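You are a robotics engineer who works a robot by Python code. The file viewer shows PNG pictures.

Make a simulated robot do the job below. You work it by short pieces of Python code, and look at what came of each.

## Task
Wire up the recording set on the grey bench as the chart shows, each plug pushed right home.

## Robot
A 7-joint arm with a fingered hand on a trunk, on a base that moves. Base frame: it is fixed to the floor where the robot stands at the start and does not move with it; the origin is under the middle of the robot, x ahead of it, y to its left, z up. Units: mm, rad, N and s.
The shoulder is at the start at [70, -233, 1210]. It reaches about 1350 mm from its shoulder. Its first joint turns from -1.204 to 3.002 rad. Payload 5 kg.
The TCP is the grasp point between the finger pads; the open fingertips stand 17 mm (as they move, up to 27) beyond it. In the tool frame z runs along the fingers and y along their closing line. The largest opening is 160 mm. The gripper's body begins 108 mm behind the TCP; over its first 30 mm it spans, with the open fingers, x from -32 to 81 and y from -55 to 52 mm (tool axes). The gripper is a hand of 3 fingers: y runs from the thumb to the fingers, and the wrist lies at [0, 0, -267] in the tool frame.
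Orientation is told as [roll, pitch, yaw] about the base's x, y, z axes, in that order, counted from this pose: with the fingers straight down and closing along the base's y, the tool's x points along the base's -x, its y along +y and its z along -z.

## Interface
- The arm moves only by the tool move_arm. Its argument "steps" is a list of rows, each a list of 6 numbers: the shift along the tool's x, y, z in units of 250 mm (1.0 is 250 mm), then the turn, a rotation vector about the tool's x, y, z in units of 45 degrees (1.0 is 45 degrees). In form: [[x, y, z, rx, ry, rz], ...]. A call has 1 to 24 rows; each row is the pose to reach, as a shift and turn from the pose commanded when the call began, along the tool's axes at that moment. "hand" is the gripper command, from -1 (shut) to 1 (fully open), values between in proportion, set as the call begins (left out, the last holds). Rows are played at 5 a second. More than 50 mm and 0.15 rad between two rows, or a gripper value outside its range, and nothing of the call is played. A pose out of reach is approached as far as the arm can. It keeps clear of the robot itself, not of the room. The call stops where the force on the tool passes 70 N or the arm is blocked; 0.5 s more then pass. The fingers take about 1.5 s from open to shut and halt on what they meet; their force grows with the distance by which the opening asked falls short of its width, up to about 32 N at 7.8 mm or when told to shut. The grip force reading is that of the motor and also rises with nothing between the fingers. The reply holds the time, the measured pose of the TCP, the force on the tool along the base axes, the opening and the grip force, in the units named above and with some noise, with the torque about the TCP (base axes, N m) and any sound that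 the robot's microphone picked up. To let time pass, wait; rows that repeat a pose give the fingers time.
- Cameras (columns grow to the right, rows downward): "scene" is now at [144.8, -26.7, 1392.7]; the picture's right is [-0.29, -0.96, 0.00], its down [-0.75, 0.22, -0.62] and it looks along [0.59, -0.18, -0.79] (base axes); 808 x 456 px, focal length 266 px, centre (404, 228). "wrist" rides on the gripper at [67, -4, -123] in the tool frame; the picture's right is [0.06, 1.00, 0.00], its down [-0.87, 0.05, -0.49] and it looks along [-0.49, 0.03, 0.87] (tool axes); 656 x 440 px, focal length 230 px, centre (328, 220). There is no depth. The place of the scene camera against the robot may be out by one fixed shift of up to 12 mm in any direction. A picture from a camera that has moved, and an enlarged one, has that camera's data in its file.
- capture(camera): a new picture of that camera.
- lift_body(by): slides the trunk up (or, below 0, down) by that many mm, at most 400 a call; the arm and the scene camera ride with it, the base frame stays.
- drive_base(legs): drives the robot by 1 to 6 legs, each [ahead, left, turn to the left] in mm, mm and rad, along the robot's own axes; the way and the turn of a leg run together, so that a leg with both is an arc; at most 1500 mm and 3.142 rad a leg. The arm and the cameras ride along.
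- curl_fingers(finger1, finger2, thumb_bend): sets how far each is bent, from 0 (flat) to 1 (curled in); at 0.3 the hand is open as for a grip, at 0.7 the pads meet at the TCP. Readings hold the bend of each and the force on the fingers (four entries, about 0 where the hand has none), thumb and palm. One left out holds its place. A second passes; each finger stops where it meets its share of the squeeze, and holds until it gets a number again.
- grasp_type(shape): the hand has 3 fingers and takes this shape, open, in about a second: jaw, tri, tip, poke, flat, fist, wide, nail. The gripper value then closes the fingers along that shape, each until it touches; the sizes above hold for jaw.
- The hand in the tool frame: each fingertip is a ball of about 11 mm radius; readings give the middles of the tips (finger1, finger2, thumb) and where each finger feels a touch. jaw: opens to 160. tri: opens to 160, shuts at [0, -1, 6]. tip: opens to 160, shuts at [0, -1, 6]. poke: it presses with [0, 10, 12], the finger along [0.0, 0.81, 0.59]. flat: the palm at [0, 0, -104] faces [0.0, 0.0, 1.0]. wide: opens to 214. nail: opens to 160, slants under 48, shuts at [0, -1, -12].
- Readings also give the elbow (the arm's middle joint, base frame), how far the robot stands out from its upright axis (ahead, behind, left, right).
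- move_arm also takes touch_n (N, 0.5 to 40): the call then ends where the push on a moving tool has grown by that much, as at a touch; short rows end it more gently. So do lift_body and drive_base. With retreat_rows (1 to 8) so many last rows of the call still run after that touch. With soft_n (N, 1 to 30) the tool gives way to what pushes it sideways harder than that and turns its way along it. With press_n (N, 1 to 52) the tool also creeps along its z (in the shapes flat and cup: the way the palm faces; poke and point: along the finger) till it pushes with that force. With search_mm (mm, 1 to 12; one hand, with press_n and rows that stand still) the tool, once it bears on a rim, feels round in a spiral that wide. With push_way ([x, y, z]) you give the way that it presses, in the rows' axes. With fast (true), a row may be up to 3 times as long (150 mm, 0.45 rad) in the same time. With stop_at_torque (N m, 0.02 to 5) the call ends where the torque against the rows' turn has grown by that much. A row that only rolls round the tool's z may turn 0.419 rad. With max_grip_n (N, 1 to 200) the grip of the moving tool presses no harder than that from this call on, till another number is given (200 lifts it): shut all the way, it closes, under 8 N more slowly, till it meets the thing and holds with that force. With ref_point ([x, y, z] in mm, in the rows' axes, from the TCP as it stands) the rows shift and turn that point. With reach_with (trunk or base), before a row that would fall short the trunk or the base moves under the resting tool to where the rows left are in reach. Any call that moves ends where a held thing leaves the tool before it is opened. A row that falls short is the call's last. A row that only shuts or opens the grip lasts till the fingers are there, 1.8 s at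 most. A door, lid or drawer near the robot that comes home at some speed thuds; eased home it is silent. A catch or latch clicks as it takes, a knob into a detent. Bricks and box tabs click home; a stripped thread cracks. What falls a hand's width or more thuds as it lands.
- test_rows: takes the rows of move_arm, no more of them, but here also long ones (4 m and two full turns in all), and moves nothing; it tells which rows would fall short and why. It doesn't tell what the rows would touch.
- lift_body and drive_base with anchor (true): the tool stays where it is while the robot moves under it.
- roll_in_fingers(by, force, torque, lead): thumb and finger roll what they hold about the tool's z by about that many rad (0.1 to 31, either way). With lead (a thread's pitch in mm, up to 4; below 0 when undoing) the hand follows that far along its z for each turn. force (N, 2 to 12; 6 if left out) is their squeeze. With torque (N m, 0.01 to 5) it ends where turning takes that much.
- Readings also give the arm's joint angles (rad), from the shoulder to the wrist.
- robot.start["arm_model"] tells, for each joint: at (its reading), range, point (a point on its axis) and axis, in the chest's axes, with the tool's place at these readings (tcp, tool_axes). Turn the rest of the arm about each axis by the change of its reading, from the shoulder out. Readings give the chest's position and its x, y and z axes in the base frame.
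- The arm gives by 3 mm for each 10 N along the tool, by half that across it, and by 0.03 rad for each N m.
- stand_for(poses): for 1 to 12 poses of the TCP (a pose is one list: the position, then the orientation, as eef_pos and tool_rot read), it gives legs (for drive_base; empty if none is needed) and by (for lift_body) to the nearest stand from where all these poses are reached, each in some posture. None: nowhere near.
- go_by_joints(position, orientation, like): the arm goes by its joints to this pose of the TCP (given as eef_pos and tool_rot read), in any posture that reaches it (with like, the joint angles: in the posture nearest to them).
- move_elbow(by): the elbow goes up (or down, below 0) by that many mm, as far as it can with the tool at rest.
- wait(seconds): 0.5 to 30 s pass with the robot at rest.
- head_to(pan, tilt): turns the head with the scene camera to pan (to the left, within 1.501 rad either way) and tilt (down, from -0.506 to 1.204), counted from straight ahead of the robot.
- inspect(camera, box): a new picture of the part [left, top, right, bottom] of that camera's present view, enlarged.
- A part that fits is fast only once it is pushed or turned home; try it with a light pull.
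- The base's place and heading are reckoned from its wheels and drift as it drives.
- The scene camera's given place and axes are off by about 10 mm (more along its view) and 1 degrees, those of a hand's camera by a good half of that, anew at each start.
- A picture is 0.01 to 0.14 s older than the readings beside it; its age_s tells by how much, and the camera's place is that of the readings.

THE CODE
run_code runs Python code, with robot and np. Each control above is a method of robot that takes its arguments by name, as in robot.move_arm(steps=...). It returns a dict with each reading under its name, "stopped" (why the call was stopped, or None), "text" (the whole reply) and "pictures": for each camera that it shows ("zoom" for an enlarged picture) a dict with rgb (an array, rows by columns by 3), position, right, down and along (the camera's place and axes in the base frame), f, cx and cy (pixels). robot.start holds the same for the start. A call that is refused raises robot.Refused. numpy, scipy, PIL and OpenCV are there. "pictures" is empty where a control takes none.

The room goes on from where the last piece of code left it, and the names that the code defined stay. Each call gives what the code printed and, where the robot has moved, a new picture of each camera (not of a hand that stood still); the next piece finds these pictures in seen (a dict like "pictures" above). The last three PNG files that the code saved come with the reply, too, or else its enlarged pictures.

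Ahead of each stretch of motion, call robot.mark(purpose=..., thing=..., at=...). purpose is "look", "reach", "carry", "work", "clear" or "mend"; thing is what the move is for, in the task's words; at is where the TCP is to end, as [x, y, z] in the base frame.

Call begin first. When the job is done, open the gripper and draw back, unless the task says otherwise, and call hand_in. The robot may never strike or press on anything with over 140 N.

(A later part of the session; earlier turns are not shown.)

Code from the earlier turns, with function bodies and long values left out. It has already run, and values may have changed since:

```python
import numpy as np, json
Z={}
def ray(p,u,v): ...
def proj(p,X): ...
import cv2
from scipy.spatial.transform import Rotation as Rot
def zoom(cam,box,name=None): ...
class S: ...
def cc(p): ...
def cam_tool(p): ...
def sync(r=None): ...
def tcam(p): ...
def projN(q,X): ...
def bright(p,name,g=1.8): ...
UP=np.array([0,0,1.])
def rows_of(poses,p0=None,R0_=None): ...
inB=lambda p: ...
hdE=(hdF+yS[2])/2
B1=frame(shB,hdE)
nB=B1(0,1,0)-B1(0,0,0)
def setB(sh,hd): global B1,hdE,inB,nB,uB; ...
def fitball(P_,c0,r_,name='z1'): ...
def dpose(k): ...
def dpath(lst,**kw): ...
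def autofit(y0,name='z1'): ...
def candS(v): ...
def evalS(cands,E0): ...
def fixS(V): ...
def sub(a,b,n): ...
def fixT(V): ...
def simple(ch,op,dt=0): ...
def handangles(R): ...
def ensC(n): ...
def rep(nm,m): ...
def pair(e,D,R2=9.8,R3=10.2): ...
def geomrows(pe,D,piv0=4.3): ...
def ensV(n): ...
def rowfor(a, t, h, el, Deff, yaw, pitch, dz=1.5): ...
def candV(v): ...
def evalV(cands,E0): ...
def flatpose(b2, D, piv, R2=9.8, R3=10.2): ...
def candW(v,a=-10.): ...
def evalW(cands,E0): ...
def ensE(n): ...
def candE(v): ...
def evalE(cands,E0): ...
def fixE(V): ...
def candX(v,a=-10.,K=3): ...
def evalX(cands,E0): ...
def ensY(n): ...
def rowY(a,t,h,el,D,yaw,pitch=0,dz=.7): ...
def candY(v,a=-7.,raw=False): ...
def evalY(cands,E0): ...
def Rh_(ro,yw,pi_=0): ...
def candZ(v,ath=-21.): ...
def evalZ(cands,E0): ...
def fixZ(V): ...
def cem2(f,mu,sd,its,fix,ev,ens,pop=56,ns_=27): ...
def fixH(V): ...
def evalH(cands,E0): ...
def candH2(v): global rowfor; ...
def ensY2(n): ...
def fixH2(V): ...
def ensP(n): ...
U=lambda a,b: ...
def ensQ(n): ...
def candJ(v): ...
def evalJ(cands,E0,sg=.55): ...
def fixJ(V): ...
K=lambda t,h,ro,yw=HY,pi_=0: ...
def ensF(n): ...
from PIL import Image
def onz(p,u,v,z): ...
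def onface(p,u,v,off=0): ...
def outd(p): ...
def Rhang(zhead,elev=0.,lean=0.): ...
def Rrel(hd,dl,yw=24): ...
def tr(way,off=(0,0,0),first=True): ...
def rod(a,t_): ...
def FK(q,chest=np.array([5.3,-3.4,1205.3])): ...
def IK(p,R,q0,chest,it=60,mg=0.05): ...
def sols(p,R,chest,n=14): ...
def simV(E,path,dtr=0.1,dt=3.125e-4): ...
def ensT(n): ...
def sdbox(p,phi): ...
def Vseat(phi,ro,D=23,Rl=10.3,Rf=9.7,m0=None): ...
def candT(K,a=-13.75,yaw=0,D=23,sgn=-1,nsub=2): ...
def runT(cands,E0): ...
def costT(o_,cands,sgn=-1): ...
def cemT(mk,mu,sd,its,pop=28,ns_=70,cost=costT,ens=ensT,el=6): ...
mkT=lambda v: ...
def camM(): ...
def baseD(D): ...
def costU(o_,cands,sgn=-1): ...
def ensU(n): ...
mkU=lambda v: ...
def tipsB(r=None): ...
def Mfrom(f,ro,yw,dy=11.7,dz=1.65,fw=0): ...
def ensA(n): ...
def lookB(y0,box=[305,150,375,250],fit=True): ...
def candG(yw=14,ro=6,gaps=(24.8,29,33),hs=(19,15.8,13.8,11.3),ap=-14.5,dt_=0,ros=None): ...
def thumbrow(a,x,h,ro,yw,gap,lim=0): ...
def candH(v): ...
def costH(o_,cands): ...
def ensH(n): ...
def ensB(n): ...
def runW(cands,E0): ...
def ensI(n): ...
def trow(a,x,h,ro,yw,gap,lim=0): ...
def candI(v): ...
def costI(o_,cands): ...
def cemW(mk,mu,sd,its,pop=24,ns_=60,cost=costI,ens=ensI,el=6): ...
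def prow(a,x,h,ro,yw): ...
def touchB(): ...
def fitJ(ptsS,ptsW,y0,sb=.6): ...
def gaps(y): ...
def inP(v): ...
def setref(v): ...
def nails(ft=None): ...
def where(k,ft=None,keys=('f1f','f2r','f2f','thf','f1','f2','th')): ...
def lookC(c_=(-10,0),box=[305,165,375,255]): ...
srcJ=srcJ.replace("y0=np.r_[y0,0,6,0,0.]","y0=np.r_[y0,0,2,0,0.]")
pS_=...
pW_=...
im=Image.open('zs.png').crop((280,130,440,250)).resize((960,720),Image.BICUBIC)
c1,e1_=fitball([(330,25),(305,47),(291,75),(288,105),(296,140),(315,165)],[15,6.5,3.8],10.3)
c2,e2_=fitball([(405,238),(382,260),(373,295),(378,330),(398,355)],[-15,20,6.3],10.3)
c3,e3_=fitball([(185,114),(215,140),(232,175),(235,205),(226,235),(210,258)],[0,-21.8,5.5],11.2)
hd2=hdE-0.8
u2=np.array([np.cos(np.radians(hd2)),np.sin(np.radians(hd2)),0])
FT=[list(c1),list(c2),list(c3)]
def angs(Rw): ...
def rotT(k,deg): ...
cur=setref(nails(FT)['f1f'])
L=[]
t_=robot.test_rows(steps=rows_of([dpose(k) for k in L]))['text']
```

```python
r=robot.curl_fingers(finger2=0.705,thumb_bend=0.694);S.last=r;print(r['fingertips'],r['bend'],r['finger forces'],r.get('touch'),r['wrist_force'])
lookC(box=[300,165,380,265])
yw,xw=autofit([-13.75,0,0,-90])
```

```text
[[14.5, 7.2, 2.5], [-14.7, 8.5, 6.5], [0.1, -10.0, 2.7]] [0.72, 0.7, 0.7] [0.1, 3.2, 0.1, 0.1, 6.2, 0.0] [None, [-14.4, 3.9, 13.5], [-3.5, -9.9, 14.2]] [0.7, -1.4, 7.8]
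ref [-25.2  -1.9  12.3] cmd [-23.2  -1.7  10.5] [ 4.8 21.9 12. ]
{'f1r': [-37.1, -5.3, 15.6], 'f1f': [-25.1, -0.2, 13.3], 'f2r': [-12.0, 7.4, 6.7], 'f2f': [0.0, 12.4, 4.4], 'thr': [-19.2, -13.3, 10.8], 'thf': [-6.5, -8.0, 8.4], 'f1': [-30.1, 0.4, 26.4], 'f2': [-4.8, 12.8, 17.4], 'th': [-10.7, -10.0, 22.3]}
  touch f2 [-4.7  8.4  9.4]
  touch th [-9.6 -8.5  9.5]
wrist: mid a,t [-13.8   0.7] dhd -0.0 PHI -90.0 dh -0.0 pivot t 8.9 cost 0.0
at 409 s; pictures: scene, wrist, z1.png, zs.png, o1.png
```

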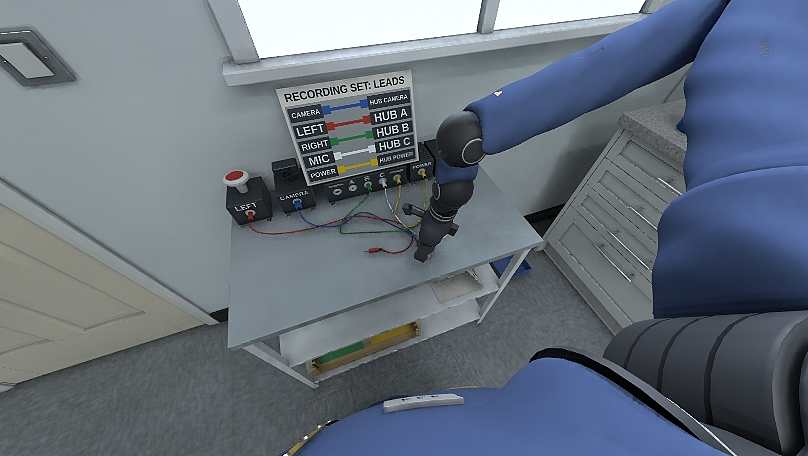

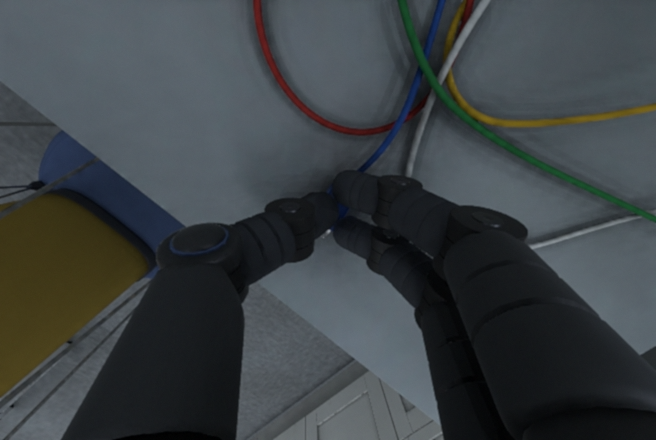

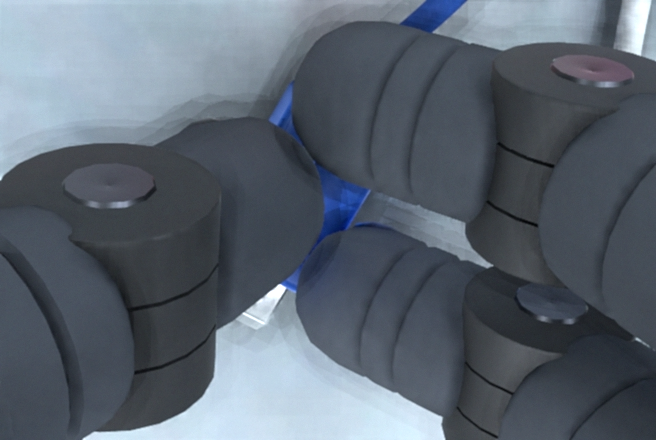

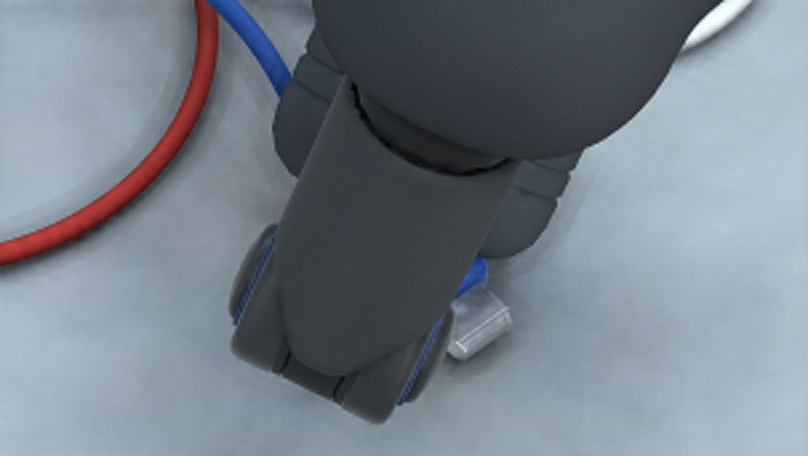

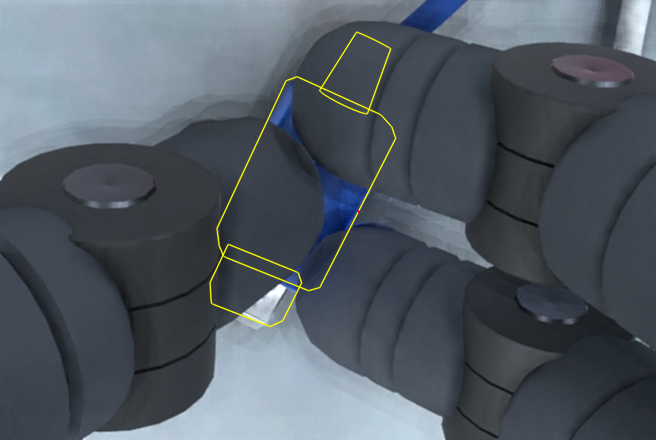

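```python
pS_=dict(body=[(476,258),(487,266),(487,275)],pin=[(449,352),(460,359),(472,356),(510,323),(511,313),(500,300),(488,286)])
pW_=dict(body=[(292,86),(280,106),(271,121),(371,190),(360,212),(350,227),(284,284),(293,290)],pin=[(243,316),(258,328),(272,319),(284,300)])
yj=fitJ(pS_,pW_,[-14,0,-1,-90],sb=1.2)
c1,e1_=fitball([(330,25),(305,50),(294,80),(293,110),(303,145)],[15,7,3.5],10.3)
c2,e2_=fitball([(345,228),(315,245),(298,275),(297,310),(312,342)],[-15,8.5,6.0],10.3)
c3,e3_=fitball([(255,118),(292,138),(315,170),(325,205),(318,240),(300,265)],[0,-9,3],11.2)
print(c1,e1_,c2,e2_,c3,e3_);FT=[list(c1),list(c2),list(c3)];print({k:inP(v).round(1).tolist() for k,v in nails(FT).items()})
```

```text
mid a,t [-13.    0.9] dhd -4.3 PHI -91.8 lift,pitch [-0.2 -0. ] scene off [ 2.5 -0.4] cost 6.6
[15.   6.5  5.6] 0.44 [-15.    9.2   5.9] 0.01 [ 0.  -9.4  3.6] 0.18
{'f1r': [-37.8, -6.3, 12.6], 'f1f': [-25.8, -1.3, 10.3], 'f2r': [-11.9, 8.3, 7.3], 'f2f': [0.1, 13.4, 5.0], 'thr': [-19.6, -12.6, 10.0], 'thf': [-6.9, -7.2, 7.5], 'f1': [-30.9, -0.4, 23.4], 'f2': [-4.7, 13.5, 18.0], 'th': [-11.0, -9.4, 21.5]}
at 409 s; pictures: o2.png, o1.png
```

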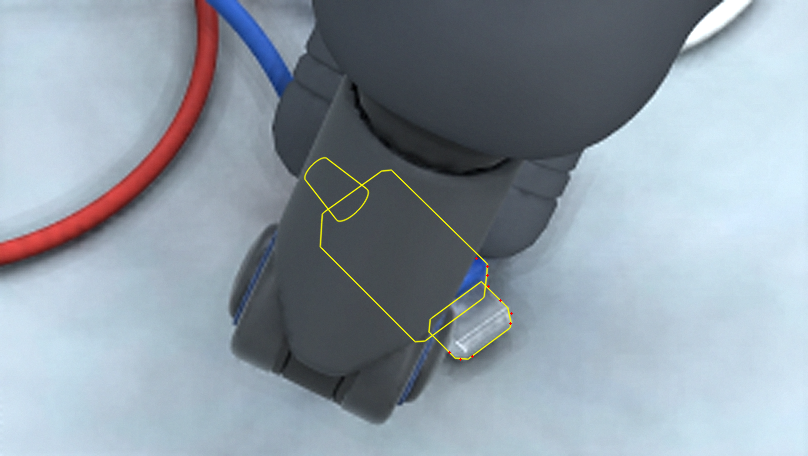

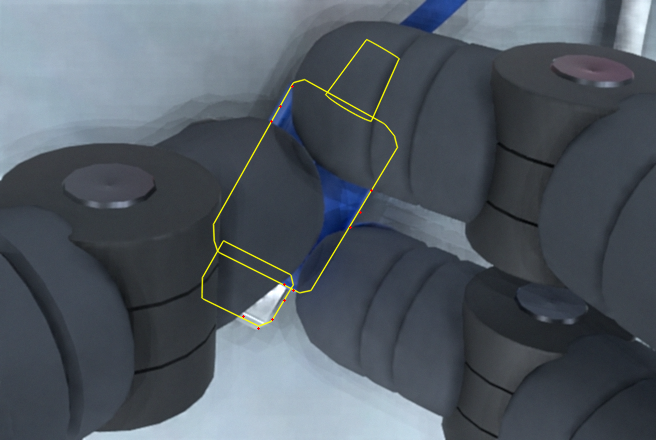

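```python
hd2=hdE-4;u2=np.array([np.cos(np.radians(hd2)),np.sin(np.radians(hd2)),0]);setB(B1(-13.2,-.8,0)+13.75*u2,hd2)
cur=setref([0,-11,4]);print(cur.round(1))
L=[(*(cur[:3]+[0,0,1.8]),cur[3]+.7,cur[4],cur[5]),(*(cur[:3]+[0,0,3.4]),cur[3]+1.5,cur[4],cur[5])]
robot.mark(purpose='reach',thing=S.thing,at=[float(v) for v in dpose(L[-1])[0]])
r=dpath(L);lookC(box=[300,165,380,265])
```

```text
[-10.2 -11.5  21.    5.1  26.1  12.7]
stopped in row 2: the held thing left the tool; the commanded pose is now the measured one [4.4, 5.8, 0.0, 0.0, 7.5, 0.1] [[8.7, 3.5, 14.5], [-12.3, 7.3, 8.4], [-4.3, -7.1, 6.8]] tips [[14.9, 6.6, 3.2], [-15.0, 15.4, 8.5], [0.0, -15.0, 3.9]] w 11.9 F [0.0, -0.1, 3.4] meas-cmd [0. 0. 0.]
ref [ -7.4 -12.1  21.2] cmd [-10.2 -11.5  24.4] [ 5.2 25.8 12.5]
{'f1r': [-34.5, -9.2, 15.2], 'f1f': [-22.9, -3.4, 12.9], 'f2r': [-13.7, 13.1, 5.6], 'f2f': [-2.1, 18.9, 3.2], 'thr': [-13.5, -20.7, 9.4], 'thf': [-1.2, -14.5, 6.9], 'f1': [-28.0, -3.0, 26.0], 'f2': [-6.6, 18.1, 16.2], 'th': [-5.7, -15.7, 20.9]}
  touch f1 [-23.4  -3.1  12.7]
  touch f2 [-5.4  9.7 15.3]
  touch th [-5.9 -6.8 17.1]
at 410 s; pictures: scene, wrist, z1.png, zs.png
```

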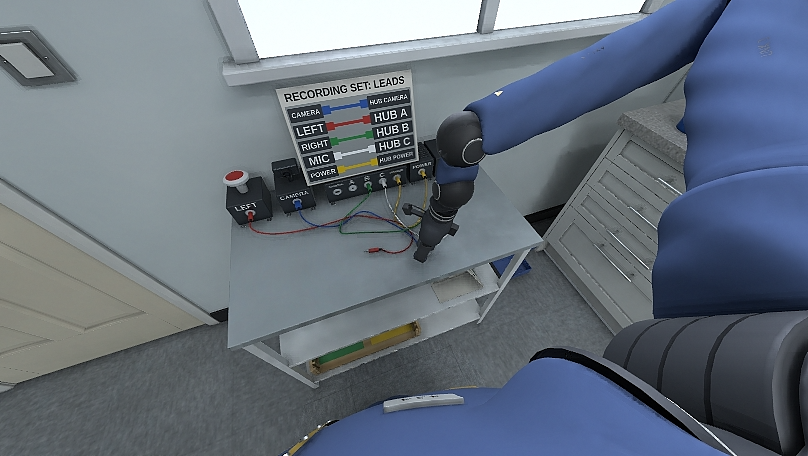

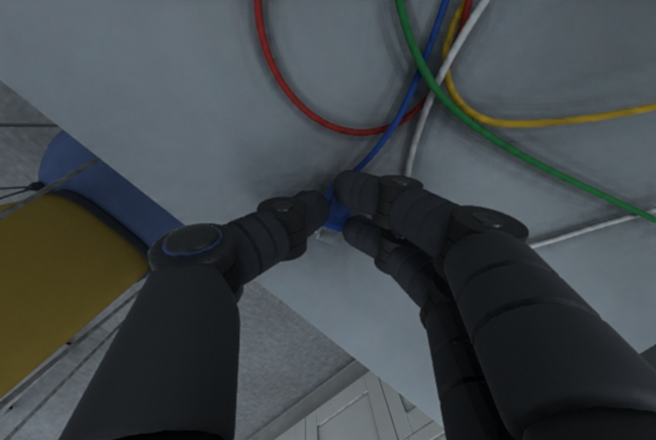

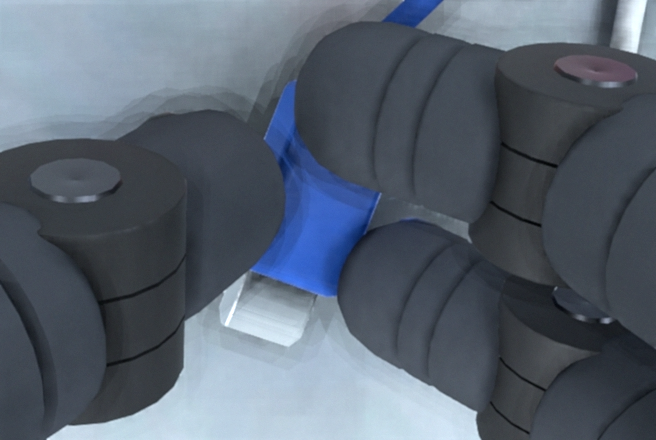

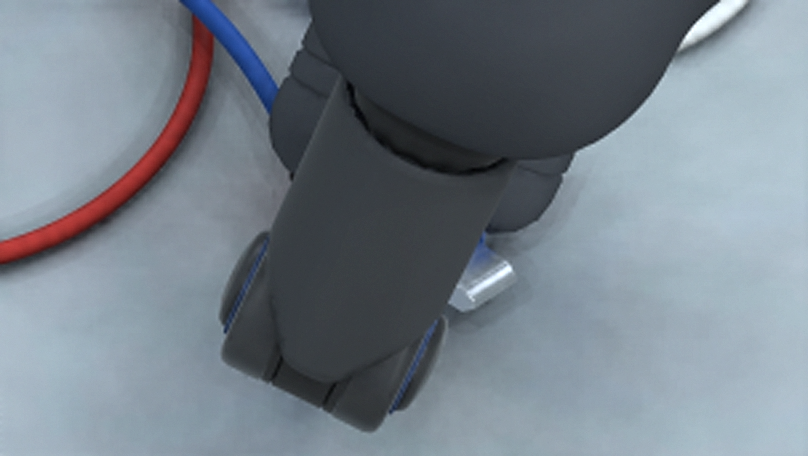

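```python
zoom('wrist',[312,180,362,250],'z1');bright(Z['z1'],'z1.png',1.7)
sc=cc(robot.capture(camera='scene')['pictures']['scene']);c=proj(sc,B1(-10,0,5));zoom('scene',[c[0]-16,c[1]-11,c[0]+16,c[1]+7],'zs');bright(Z['zs'],'zs.png',1.25)
print(S.last['text'][:900])
```

```text
t: 409.8
eef_pos: [513.3, -210.0, 786.4]
tool_rot: [0.083, 0.182, -2.285]
wrist_force: [0.0, -0.1, 3.4]
ft_torque: [0.0, -0.07, -0.02]
width: 11.9
gripper_force: 9.4
shape: fingers
bend: [0.72, 0.67, 0.68]
finger forces: [4.4, 5.8, 0.0, 0.0, 7.5, 0.1]
fingertips: [[14.9, 6.6, 3.2], [-15.0, 15.4, 8.5], [0.0, -15.0, 3.9]]
touch: [[8.7, 3.5, 14.5], [-12.3, 7.3, 8.4], [-4.3, -7.1, 6.8]]
joint angles: [1.874, 0.838, -2.147, 2.487, -1.114, -0.326, -2.449]
elbow: [457.3, -628.4, 1301.6]
joints allow a turn about the tool's z of: [5.411, -0.524]
trunk travel left (down, up): [-593.0, 347.0]
robot x, y, heading: [-0.4, 1.5, -0.003]
stands out: [571.0, 280.0, 280.0, 730.0]
chest position: [4.2, -5.2, 1202.3]
chest axes: [[1.0, 0.0001, -0.0034], [-0.0001, 1.0, 0.0044], [0.0034, -0.0044, 1.0]]
head pan, tilt: [-0.29, 0.899]
stopped in row 2: the held thing left the tool; the commanded pose is now th
at 410 s; pictures: z1.png, zs.png
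```

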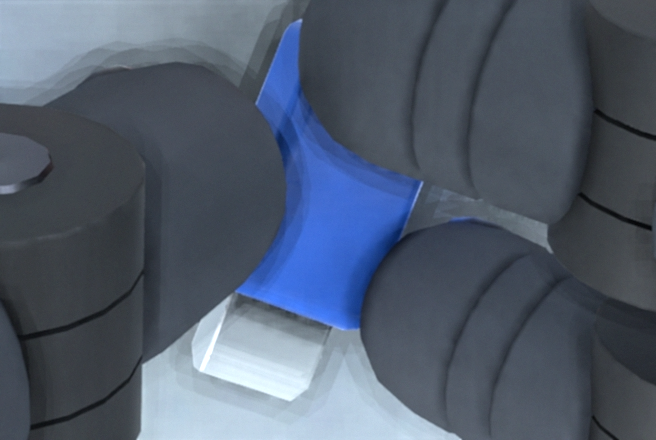

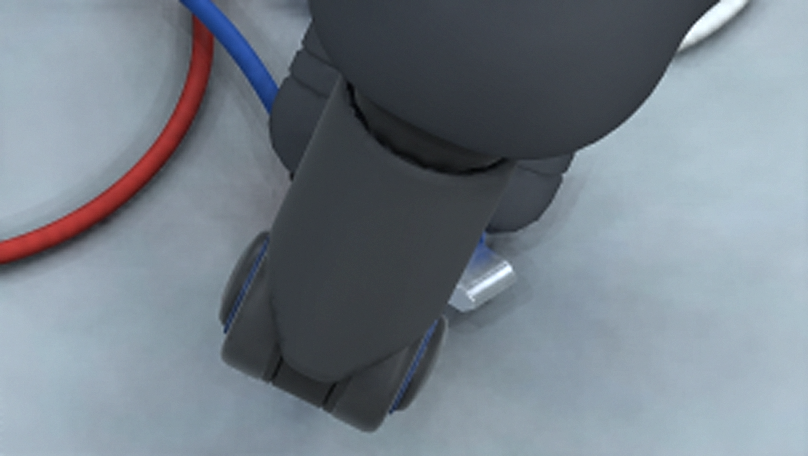

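```python
srcJ=srcJ.replace("y0=np.r_[y0,0,2,0,0.]","y0=np.r_[y0,0,PI0,0,0.]").replace("y[5]/12,","y[5]/40,").replace("y[4]/.6","y[4]/1.2");exec(srcJ);PI0=15
pS_=dict(pin=[(449,303),(462,311),(474,308),(495,292),(514,275),(513,266),(502,256),(490,247)])
pW_=dict(body=[(300,20),(289,23),(272,65),(256,104),(422,182),(412,208),(401,235),(238,292),(285,309),(335,328),(356,329)],pin=[(210,312),(194,335),(193,355),(201,371),(245,386),(290,401),(306,391),(319,360)])
yj=fitJ(pS_,pW_,[-14,1,0,-80],sb=1.5)
def plugframe(y):
    ph=np.radians(y[3]);pi_=np.radians(y[5]);h=7.15*abs(np.cos(ph))+4.3*abs(np.sin(ph))+1.2+y[4]+12.5*abs(np.sin(pi_))
    return Rot.from_euler('ZYX',[np.radians(y[2]),-pi_,-ph]).as_matrix(),np.array([y[0],y[1],h])
Rp_,c_=plugframe(yj)
for nm,v in list(zip(('f1','f2','th'),S.last['fingertips']))+list(zip(('touch f1','touch f2','touch th'),S.last['touch'])): print(nm,'a (from shoulder), up, toward far side',(Rp_.T@(inP(v)-c_)-[13.75,0,0]).round(1))
print('boot end',(c_+Rp_@[-23.4,0,0]).round(1),'tail corners',[(c_+Rp_@[-13.75,-5.5,w_]).round(1) for w_ in (-8.35,8.35)])
```

```text
mid a,t [-12.4  -0.7] dhd 5.0 PHI -80.2 lift,pitch [ 2.1 15. ] scene off [0.6 0.5] cost 6.9
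f1 a (from shoulder), up, toward far side [-25.3  17.2   3.9]
f2 a (from shoulder), up, toward far side [ -5.4   5.2 -17.6]
th a (from shoulder), up, toward far side [-6.2  4.4 16.6]
touch f1 a (from shoulder), up, toward far side [-24.1   4.1   2.1]
touch f2 a (from shoulder), up, toward far side [-5.1  3.6 -9.2]
touch th a (from shoulder), up, toward far side [-6.4  3.   7.3]
boot end [-35.   -2.7   5.9] tail corners [array([-24.5,   5.6,   1.8]), array([-23.8, -10.9,   4.6])]
at 410 s; pictures: o2.png, o1.png
```

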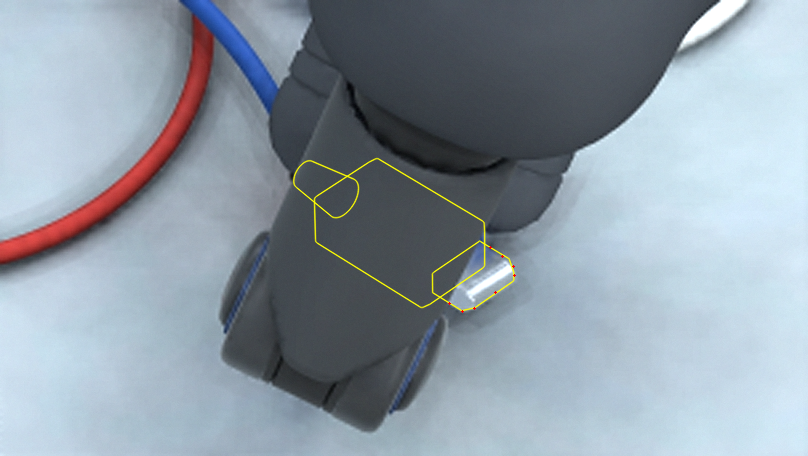

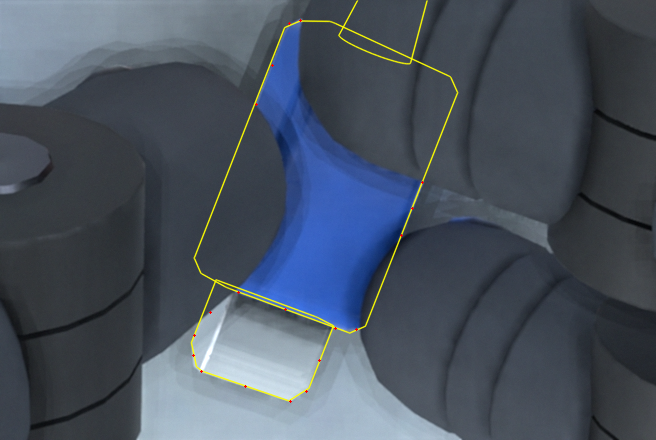

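```python
cur=setref([-7.5,0,6]);print(cur.round(1))
L=[(*(cur[:3]+[0,0,1.5]),*cur[3:]),(*(cur[:3]+[0,0,2.8]),*cur[3:])]
robot.mark(purpose='carry',thing=S.thing,at=[float(v) for v in dpose(L[-1])[0]])
r=dpath(L)
if r['finger forces'][1]>2 and r['finger forces'][4]>2:
    r=robot.curl_fingers(finger1=0.61);S.last=r;print(r['fingertips'],r['bend'],r['finger forces'],r.get('touch'),r['wrist_force'])
lookC(box=[308,168,368,254])
```

```text
[-6.   1.  18.8  5.2 25.7 12.7]
None [0.1, 7.6, 0.0, 0.0, 0.0, 0.0] [None, [-15.9, -1.6, 9.8], None] tips [[15.8, 3.7, 2.8], [-14.8, 2.4, 2.3], [0.0, -9.3, 3.0]] w 4.9 F [-1.2, 0.2, 5.6] meas-cmd [ 0.5  0.8 -2.2]
ref [-7.5  0.7 21.1] cmd [-6.   1.  21.6] [ 5.1 26.  12.4]
{'f1r': [-35.1, -13.4, 17.8], 'f1f': [-23.5, -7.5, 15.5], 'f2r': [-7.4, -1.3, 12.7], 'f2f': [4.2, 4.6, 10.4], 'thr': [-17.8, -14.7, 13.2], 'thf': [-5.6, -8.5, 10.7], 'f1': [-29.0, -6.4, 28.6], 'f2': [-1.5, 6.1, 23.6], 'th': [-9.5, -11.0, 24.6]}
  touch f2 [-0.2  2.9 14.9]
at 411 s; pictures: scene, wrist, z1.png, zs.png
```

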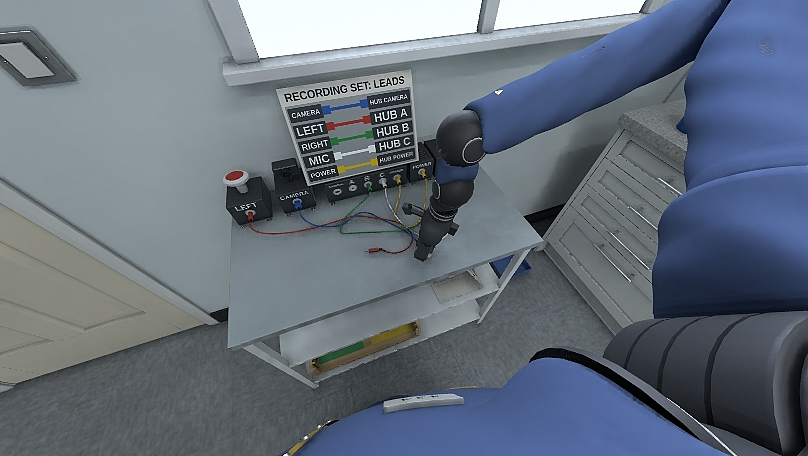

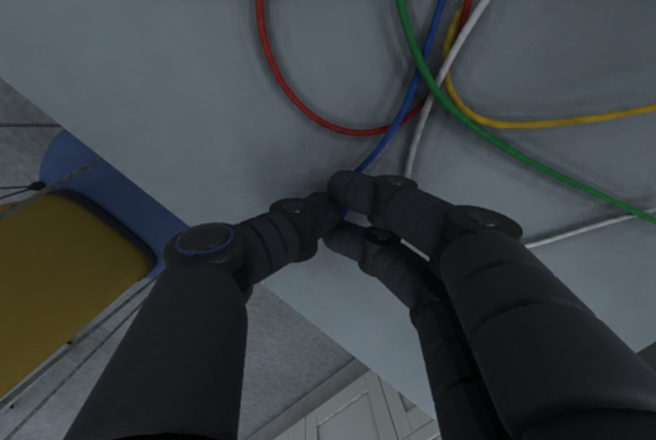

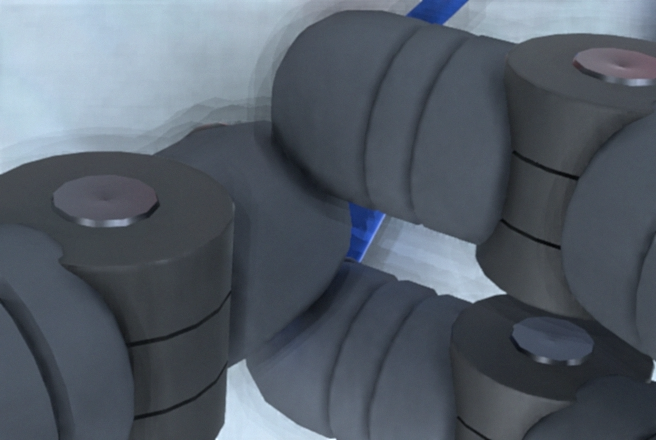

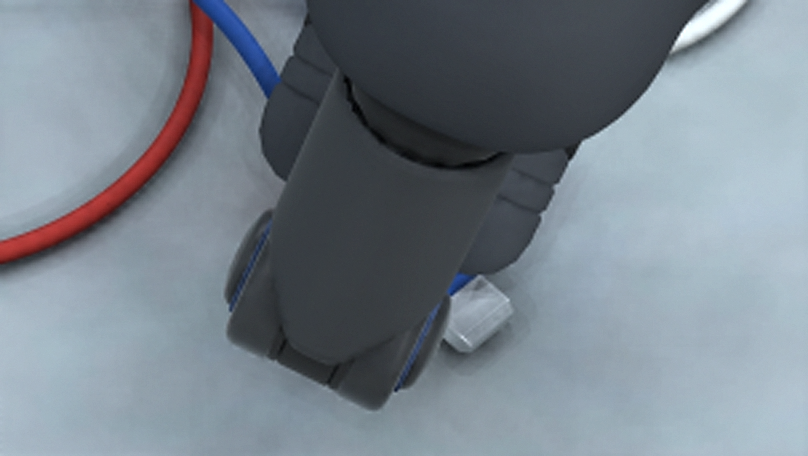

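```python
def trace_cord(wbox=[330,60,450,200],show=True):
    pw=zoom('wrist',wbox,'cw');cp,cR=cam_tool(pw);qw=tcam(pw)
    sc=cc(robot.capture(camera='scene')['pictures']['scene']);c=proj(sc,B1(-55,-10,8));ps=cc(zoom('scene',[c[0]-24,c[1]-14,c[0]+24,c[1]+13],'cs'))
    def blue(p): g=cv2.GaussianBlur(p['rgb'].astype(np.float32),(0,0),1.5);return (g[...,2]-g[...,0])/(g.sum(2)+10)
    bw,bs=blue(pw),blue(ps);out=[]
    for v in range(4,pw['rgb'].shape[0],12):
        xs_=np.where(bw[v]>.22)[0]
        if len(xs_)<4 or xs_[-1]-xs_[0]>45: continue
        o_,d_=ray(qw,xs_.mean()+.5,v+.5);o_=cp+cR@o_+UP*.9;d_=cR@d_;hs=np.arange(0,32,.25);P_=o_+d_*((760+hs-o_[2])/d_[2])[:,None];uv=projN(ps,P_)
        val=cv2.remap(bs,uv[:,0].astype(np.float32)[None]-.5,uv[:,1].astype(np.float32)[None]-.5,cv2.INTER_LINEAR)[0];m_=val>.2
        if m_.sum()>2: out.append(np.r_[inB(P_[m_].mean(0))*[1,-1,1],np.ptp(hs[m_])])
    return np.array(out)
print(trace_cord().round(1));bright(Z['cw'],'cw.png',1.6);bright(Z['cs'],'cs.png',1.2)
```

```text
[[-109.1    1.8   10.1    2.2]
 [-104.1    0.2    9.6    6.8]
 [-102.8    1.5    9.2   13.5]
 [-100.4    1.7   10.9   17.2]
 [ -98.4    2.2   11.1   18.2]
 [ -96.     2.2   12.2   18.5]
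 [ -94.     2.5   12.6   18.8]
 [ -92.1    3.    12.6   18.8]
 [ -89.8    3.2   13.2   18.5]
 [ -87.4    3.1   14.4   18.8]
 [ -85.2    3.3   15.    19. ]
 [ -82.9    3.3   15.8   19. ]
 [ -80.6    3.4   16.2   19.5]
 [ -78.3    3.4   16.9   19.8]
 [ -76.     3.3   17.2   19. ]
 [ -73.6    3.1   18.    19. ]
 [ -71.5    3.4   17.8   19. ]
 [ -69.1    3.2   18.1   19.8]
 [ -66.5    2.7   19.1   22.2]
 [ -64.     2.5   19.5   24. ]
 [ -61.6    2.3   19.4   24.8]
 [ -59.     1.9   19.2   25. ]
 [ -56.6    1.9   18.2   27. ]
 [ -54.     1.7   17.4   28.8]
 [ -51.2    1.    17.8   28. ]
 [ -48.2   -0.7   21.5   20.5]
 [ -45.3   -2.4   25.1   13.2]
 [ -42.4   -4.2   28.5    6.5]
 [ -40.1   -4.7   30.9    1.8]]
at 411 s; pictures: cw.png, cs.png
```

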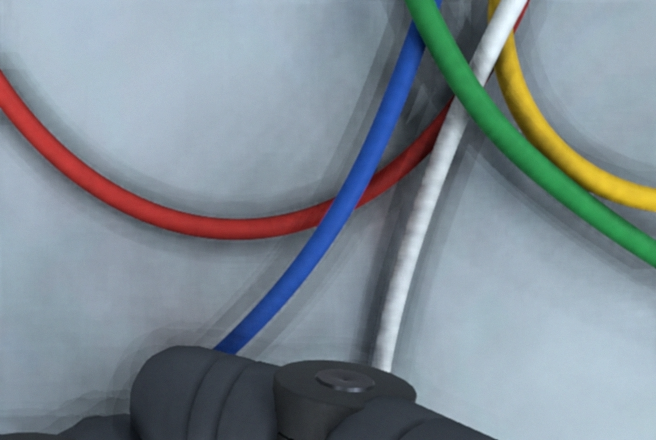

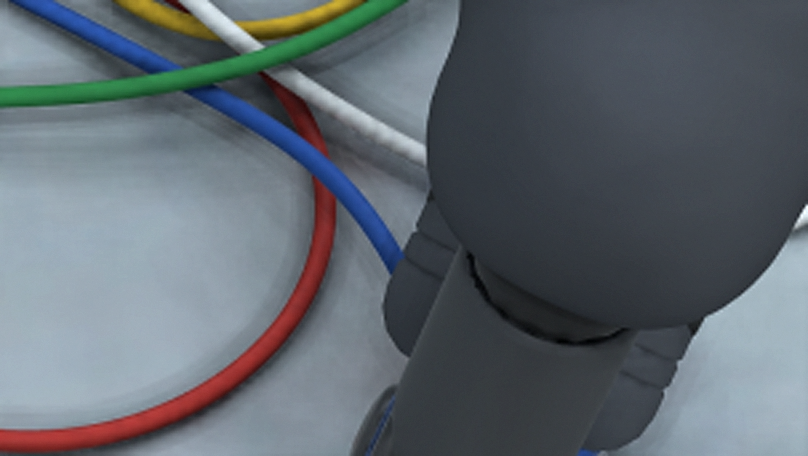

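```python
print(S.last['bend'],S.last['fingertips'])
robot.mark(purpose='reach',thing=S.thing,at=[float(v) for v in S.p])
r=robot.curl_fingers(finger1=0.67,finger2=0.75,thumb_bend=0.678);S.last=r;print(r['fingertips'],r['bend'],r['finger forces'],r.get('touch'),r['wrist_force'])
lookC(box=[305,168,369,260])
```

```text
[0.73, 0.73, 0.71] [[15.8, 3.7, 2.8], [-14.8, 2.4, 2.3], [0.0, -9.3, 3.0]]
[[15.1, 15.9, 6.9], [-15.5, -0.7, -2.7], [0.5, -18.0, 4.9]] [0.67, 0.75, 0.67] [0.0, 0.0, 0.1, 0.1, 0.0, 0.0] None [0.6, 0.0, 0.6]
ref [-7.9  1.5 20.1] cmd [-6.   1.  21.6] [ 5.1 25.9 12.5]
{'f1r': [-41.9, 0.7, 13.8], 'f1f': [-30.3, 6.5, 11.4], 'f2r': [-4.5, -3.7, 16.2], 'f2f': [7.1, 2.2, 13.8], 'thr': [-14.6, -23.2, 9.6], 'thf': [-2.3, -17.0, 7.1], 'f1': [-34.8, 5.7, 24.5], 'f2': [1.2, 4.5, 27.1], 'th': [-6.8, -18.2, 21.1]}
at 412 s; pictures: scene, wrist, z1.png, zs.png
```

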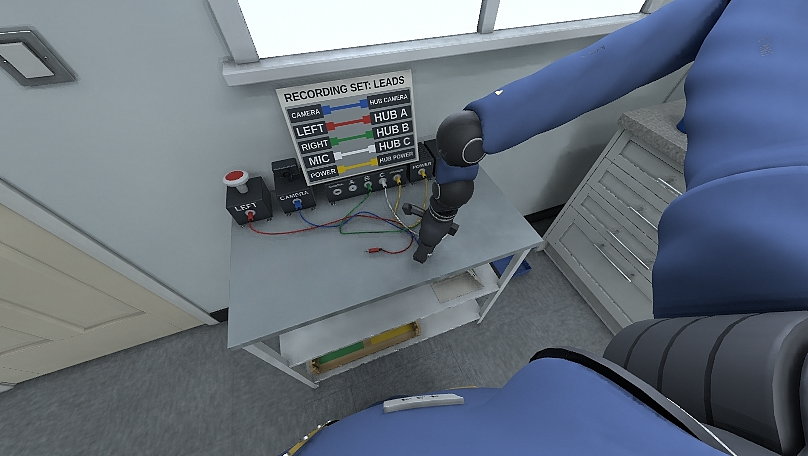

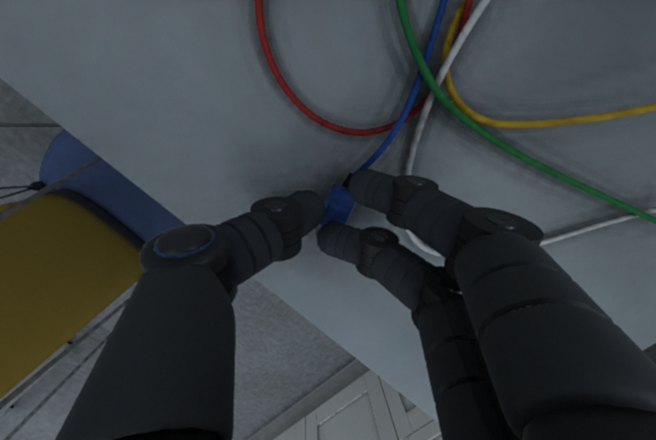

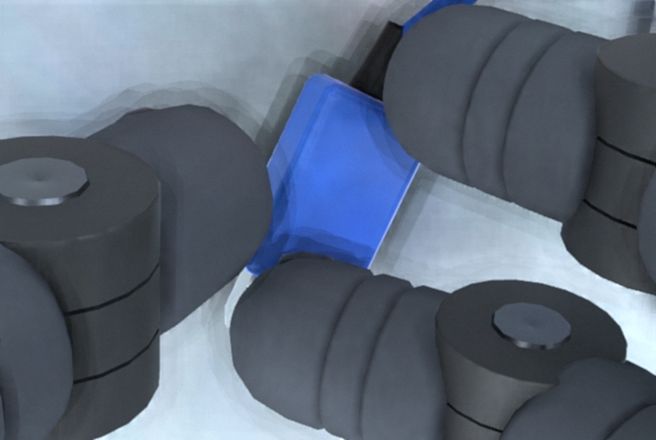

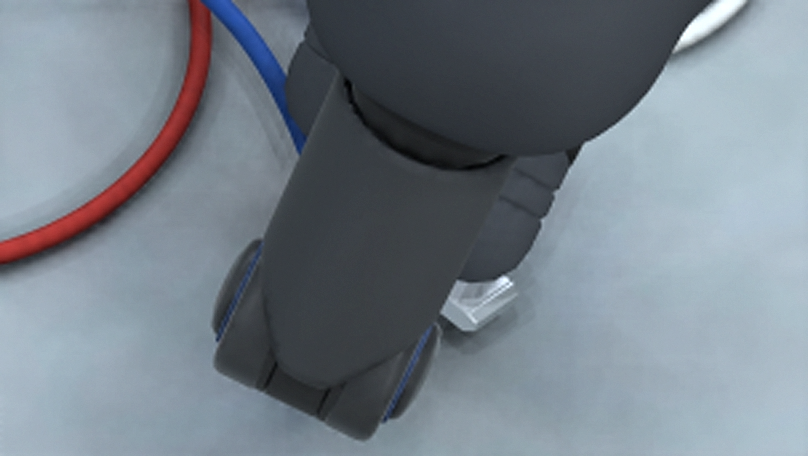

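```python
import inspect as _insp, linecache
lookC((-10,0),[305,168,369,260])
print(S.last['finger forces'],S.last['bend'])
import glob
ks_=[k for k in linecache.cache if k.startswith('code')]
print(len(ks_),ks_[-5:])
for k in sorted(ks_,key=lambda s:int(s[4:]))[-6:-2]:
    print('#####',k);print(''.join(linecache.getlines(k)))
```

```text
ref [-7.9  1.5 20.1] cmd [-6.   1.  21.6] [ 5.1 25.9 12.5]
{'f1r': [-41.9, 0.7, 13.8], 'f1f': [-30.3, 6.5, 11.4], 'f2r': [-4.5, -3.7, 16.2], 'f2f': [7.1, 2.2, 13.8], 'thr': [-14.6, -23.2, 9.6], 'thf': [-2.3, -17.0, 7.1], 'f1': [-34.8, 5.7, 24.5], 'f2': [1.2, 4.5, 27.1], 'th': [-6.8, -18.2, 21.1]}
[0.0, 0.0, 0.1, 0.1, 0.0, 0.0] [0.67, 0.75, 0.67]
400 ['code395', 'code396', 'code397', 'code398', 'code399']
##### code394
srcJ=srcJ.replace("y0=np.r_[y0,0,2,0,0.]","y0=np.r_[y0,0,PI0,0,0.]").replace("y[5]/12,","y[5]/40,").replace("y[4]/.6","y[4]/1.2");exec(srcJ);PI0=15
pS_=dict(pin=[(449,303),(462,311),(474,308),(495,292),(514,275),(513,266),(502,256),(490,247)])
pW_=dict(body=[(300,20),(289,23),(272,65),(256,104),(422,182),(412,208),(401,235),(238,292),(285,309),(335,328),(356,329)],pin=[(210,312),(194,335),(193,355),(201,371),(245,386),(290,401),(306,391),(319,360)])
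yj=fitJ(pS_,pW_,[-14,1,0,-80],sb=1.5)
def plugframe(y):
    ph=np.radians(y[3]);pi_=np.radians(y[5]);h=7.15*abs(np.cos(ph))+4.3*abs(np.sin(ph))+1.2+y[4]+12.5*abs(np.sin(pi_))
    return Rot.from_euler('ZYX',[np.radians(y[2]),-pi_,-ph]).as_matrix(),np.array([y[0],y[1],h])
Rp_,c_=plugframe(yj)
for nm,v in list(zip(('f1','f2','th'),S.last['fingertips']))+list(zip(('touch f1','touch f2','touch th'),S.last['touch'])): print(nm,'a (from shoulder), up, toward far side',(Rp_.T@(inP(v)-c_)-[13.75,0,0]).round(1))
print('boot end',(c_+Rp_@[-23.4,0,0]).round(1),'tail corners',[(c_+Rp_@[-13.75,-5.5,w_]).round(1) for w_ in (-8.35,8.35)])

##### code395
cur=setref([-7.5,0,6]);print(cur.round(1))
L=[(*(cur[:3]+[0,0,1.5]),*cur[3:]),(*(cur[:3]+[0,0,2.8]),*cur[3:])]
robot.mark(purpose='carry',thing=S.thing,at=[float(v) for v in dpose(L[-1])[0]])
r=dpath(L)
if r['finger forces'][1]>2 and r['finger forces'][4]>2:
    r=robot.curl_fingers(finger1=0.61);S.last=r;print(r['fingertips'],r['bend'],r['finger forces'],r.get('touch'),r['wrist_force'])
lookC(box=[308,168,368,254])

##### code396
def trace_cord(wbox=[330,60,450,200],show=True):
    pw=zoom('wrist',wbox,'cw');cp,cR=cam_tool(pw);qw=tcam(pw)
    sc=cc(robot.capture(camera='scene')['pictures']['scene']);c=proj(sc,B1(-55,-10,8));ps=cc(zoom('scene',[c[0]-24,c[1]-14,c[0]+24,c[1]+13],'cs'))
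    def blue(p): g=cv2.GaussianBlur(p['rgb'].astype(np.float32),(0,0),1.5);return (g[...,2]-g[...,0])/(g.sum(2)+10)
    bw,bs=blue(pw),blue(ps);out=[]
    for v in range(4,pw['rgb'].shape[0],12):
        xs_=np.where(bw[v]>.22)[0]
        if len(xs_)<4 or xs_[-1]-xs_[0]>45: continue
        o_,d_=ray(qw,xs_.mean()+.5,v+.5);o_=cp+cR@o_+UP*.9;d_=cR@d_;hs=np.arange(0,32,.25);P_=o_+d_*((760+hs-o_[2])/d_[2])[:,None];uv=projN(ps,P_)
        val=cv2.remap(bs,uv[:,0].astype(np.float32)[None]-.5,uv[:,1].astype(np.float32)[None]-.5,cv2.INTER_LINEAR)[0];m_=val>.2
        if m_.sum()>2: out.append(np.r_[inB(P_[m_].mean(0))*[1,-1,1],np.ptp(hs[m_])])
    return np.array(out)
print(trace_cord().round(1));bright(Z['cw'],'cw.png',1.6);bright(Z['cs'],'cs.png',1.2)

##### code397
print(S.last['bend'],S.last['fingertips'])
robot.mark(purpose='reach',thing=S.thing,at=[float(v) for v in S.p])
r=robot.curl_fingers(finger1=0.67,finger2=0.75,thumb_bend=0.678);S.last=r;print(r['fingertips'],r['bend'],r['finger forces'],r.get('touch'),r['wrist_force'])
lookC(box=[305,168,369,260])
at 412 s; pictures: z1.png, zs.png
```

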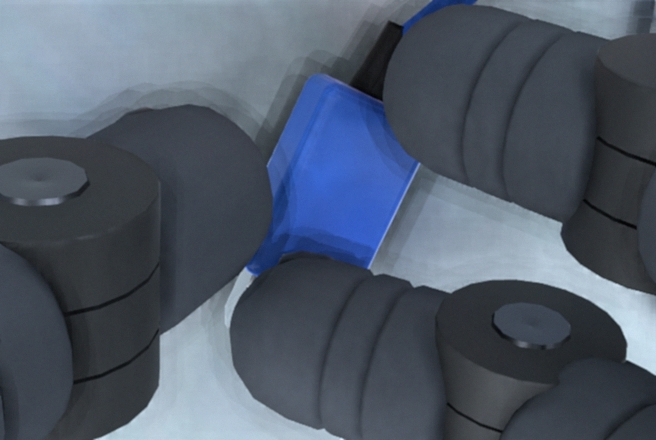

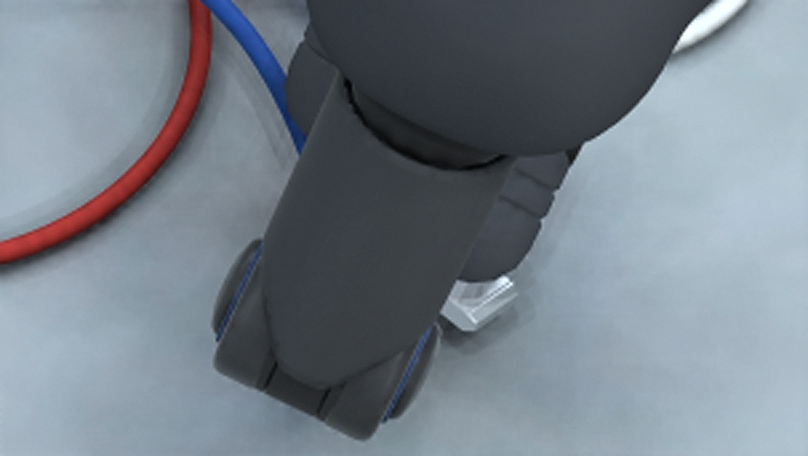

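```python
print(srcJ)
PI0=5
pS_=dict(pin=[(443,311),(460,327),(475,331),(495,316),(518,296),(512,280)])
pW_=dict(body=[(312,75),(324,73),(290,118),(269,165),(249,272),(419,164),(395,215),(371,267)],boot=[(353,83),(390,22),(403,26)])
try:
    yj=fitJ(pS_,pW_,[-13,0,0,-78],sb=1.5)
    print(yj)
    gaps(yj)
except Exception as e_:
    import traceback;traceback.print_exc()
```

```text
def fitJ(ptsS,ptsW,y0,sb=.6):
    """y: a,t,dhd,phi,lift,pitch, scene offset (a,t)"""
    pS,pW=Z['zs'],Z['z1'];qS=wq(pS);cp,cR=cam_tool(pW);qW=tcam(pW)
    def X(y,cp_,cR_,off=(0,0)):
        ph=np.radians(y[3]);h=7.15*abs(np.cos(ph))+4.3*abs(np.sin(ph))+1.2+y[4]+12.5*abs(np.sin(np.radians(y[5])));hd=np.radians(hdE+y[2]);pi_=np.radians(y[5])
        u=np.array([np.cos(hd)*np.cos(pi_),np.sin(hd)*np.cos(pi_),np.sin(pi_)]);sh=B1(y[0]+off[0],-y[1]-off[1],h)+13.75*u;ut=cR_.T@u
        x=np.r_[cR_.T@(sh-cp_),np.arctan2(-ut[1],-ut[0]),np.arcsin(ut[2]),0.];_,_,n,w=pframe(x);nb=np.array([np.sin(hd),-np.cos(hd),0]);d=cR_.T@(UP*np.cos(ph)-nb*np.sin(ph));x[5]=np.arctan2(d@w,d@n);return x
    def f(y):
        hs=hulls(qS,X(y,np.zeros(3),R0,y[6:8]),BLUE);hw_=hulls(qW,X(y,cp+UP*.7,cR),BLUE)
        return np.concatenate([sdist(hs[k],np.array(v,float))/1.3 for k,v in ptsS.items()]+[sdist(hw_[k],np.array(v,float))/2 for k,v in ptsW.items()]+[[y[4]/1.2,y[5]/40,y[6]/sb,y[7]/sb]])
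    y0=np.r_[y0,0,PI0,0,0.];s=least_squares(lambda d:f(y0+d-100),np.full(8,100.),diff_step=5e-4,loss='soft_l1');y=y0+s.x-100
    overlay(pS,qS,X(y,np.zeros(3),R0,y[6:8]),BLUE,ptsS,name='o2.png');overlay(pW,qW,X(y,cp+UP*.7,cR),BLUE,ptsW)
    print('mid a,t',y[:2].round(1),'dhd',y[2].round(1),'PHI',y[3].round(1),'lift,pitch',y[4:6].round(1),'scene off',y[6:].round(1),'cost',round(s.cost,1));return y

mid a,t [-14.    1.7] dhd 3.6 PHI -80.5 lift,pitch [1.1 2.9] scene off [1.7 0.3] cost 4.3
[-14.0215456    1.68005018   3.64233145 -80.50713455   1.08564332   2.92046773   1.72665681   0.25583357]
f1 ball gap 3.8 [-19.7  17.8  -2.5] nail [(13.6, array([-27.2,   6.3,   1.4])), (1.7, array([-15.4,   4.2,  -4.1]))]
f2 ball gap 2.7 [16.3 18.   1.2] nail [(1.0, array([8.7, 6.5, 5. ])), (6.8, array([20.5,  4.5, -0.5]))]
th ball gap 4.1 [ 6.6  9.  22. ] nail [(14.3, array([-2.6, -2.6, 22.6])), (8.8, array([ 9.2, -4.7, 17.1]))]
at 412 s; pictures: o2.png, o1.png
```

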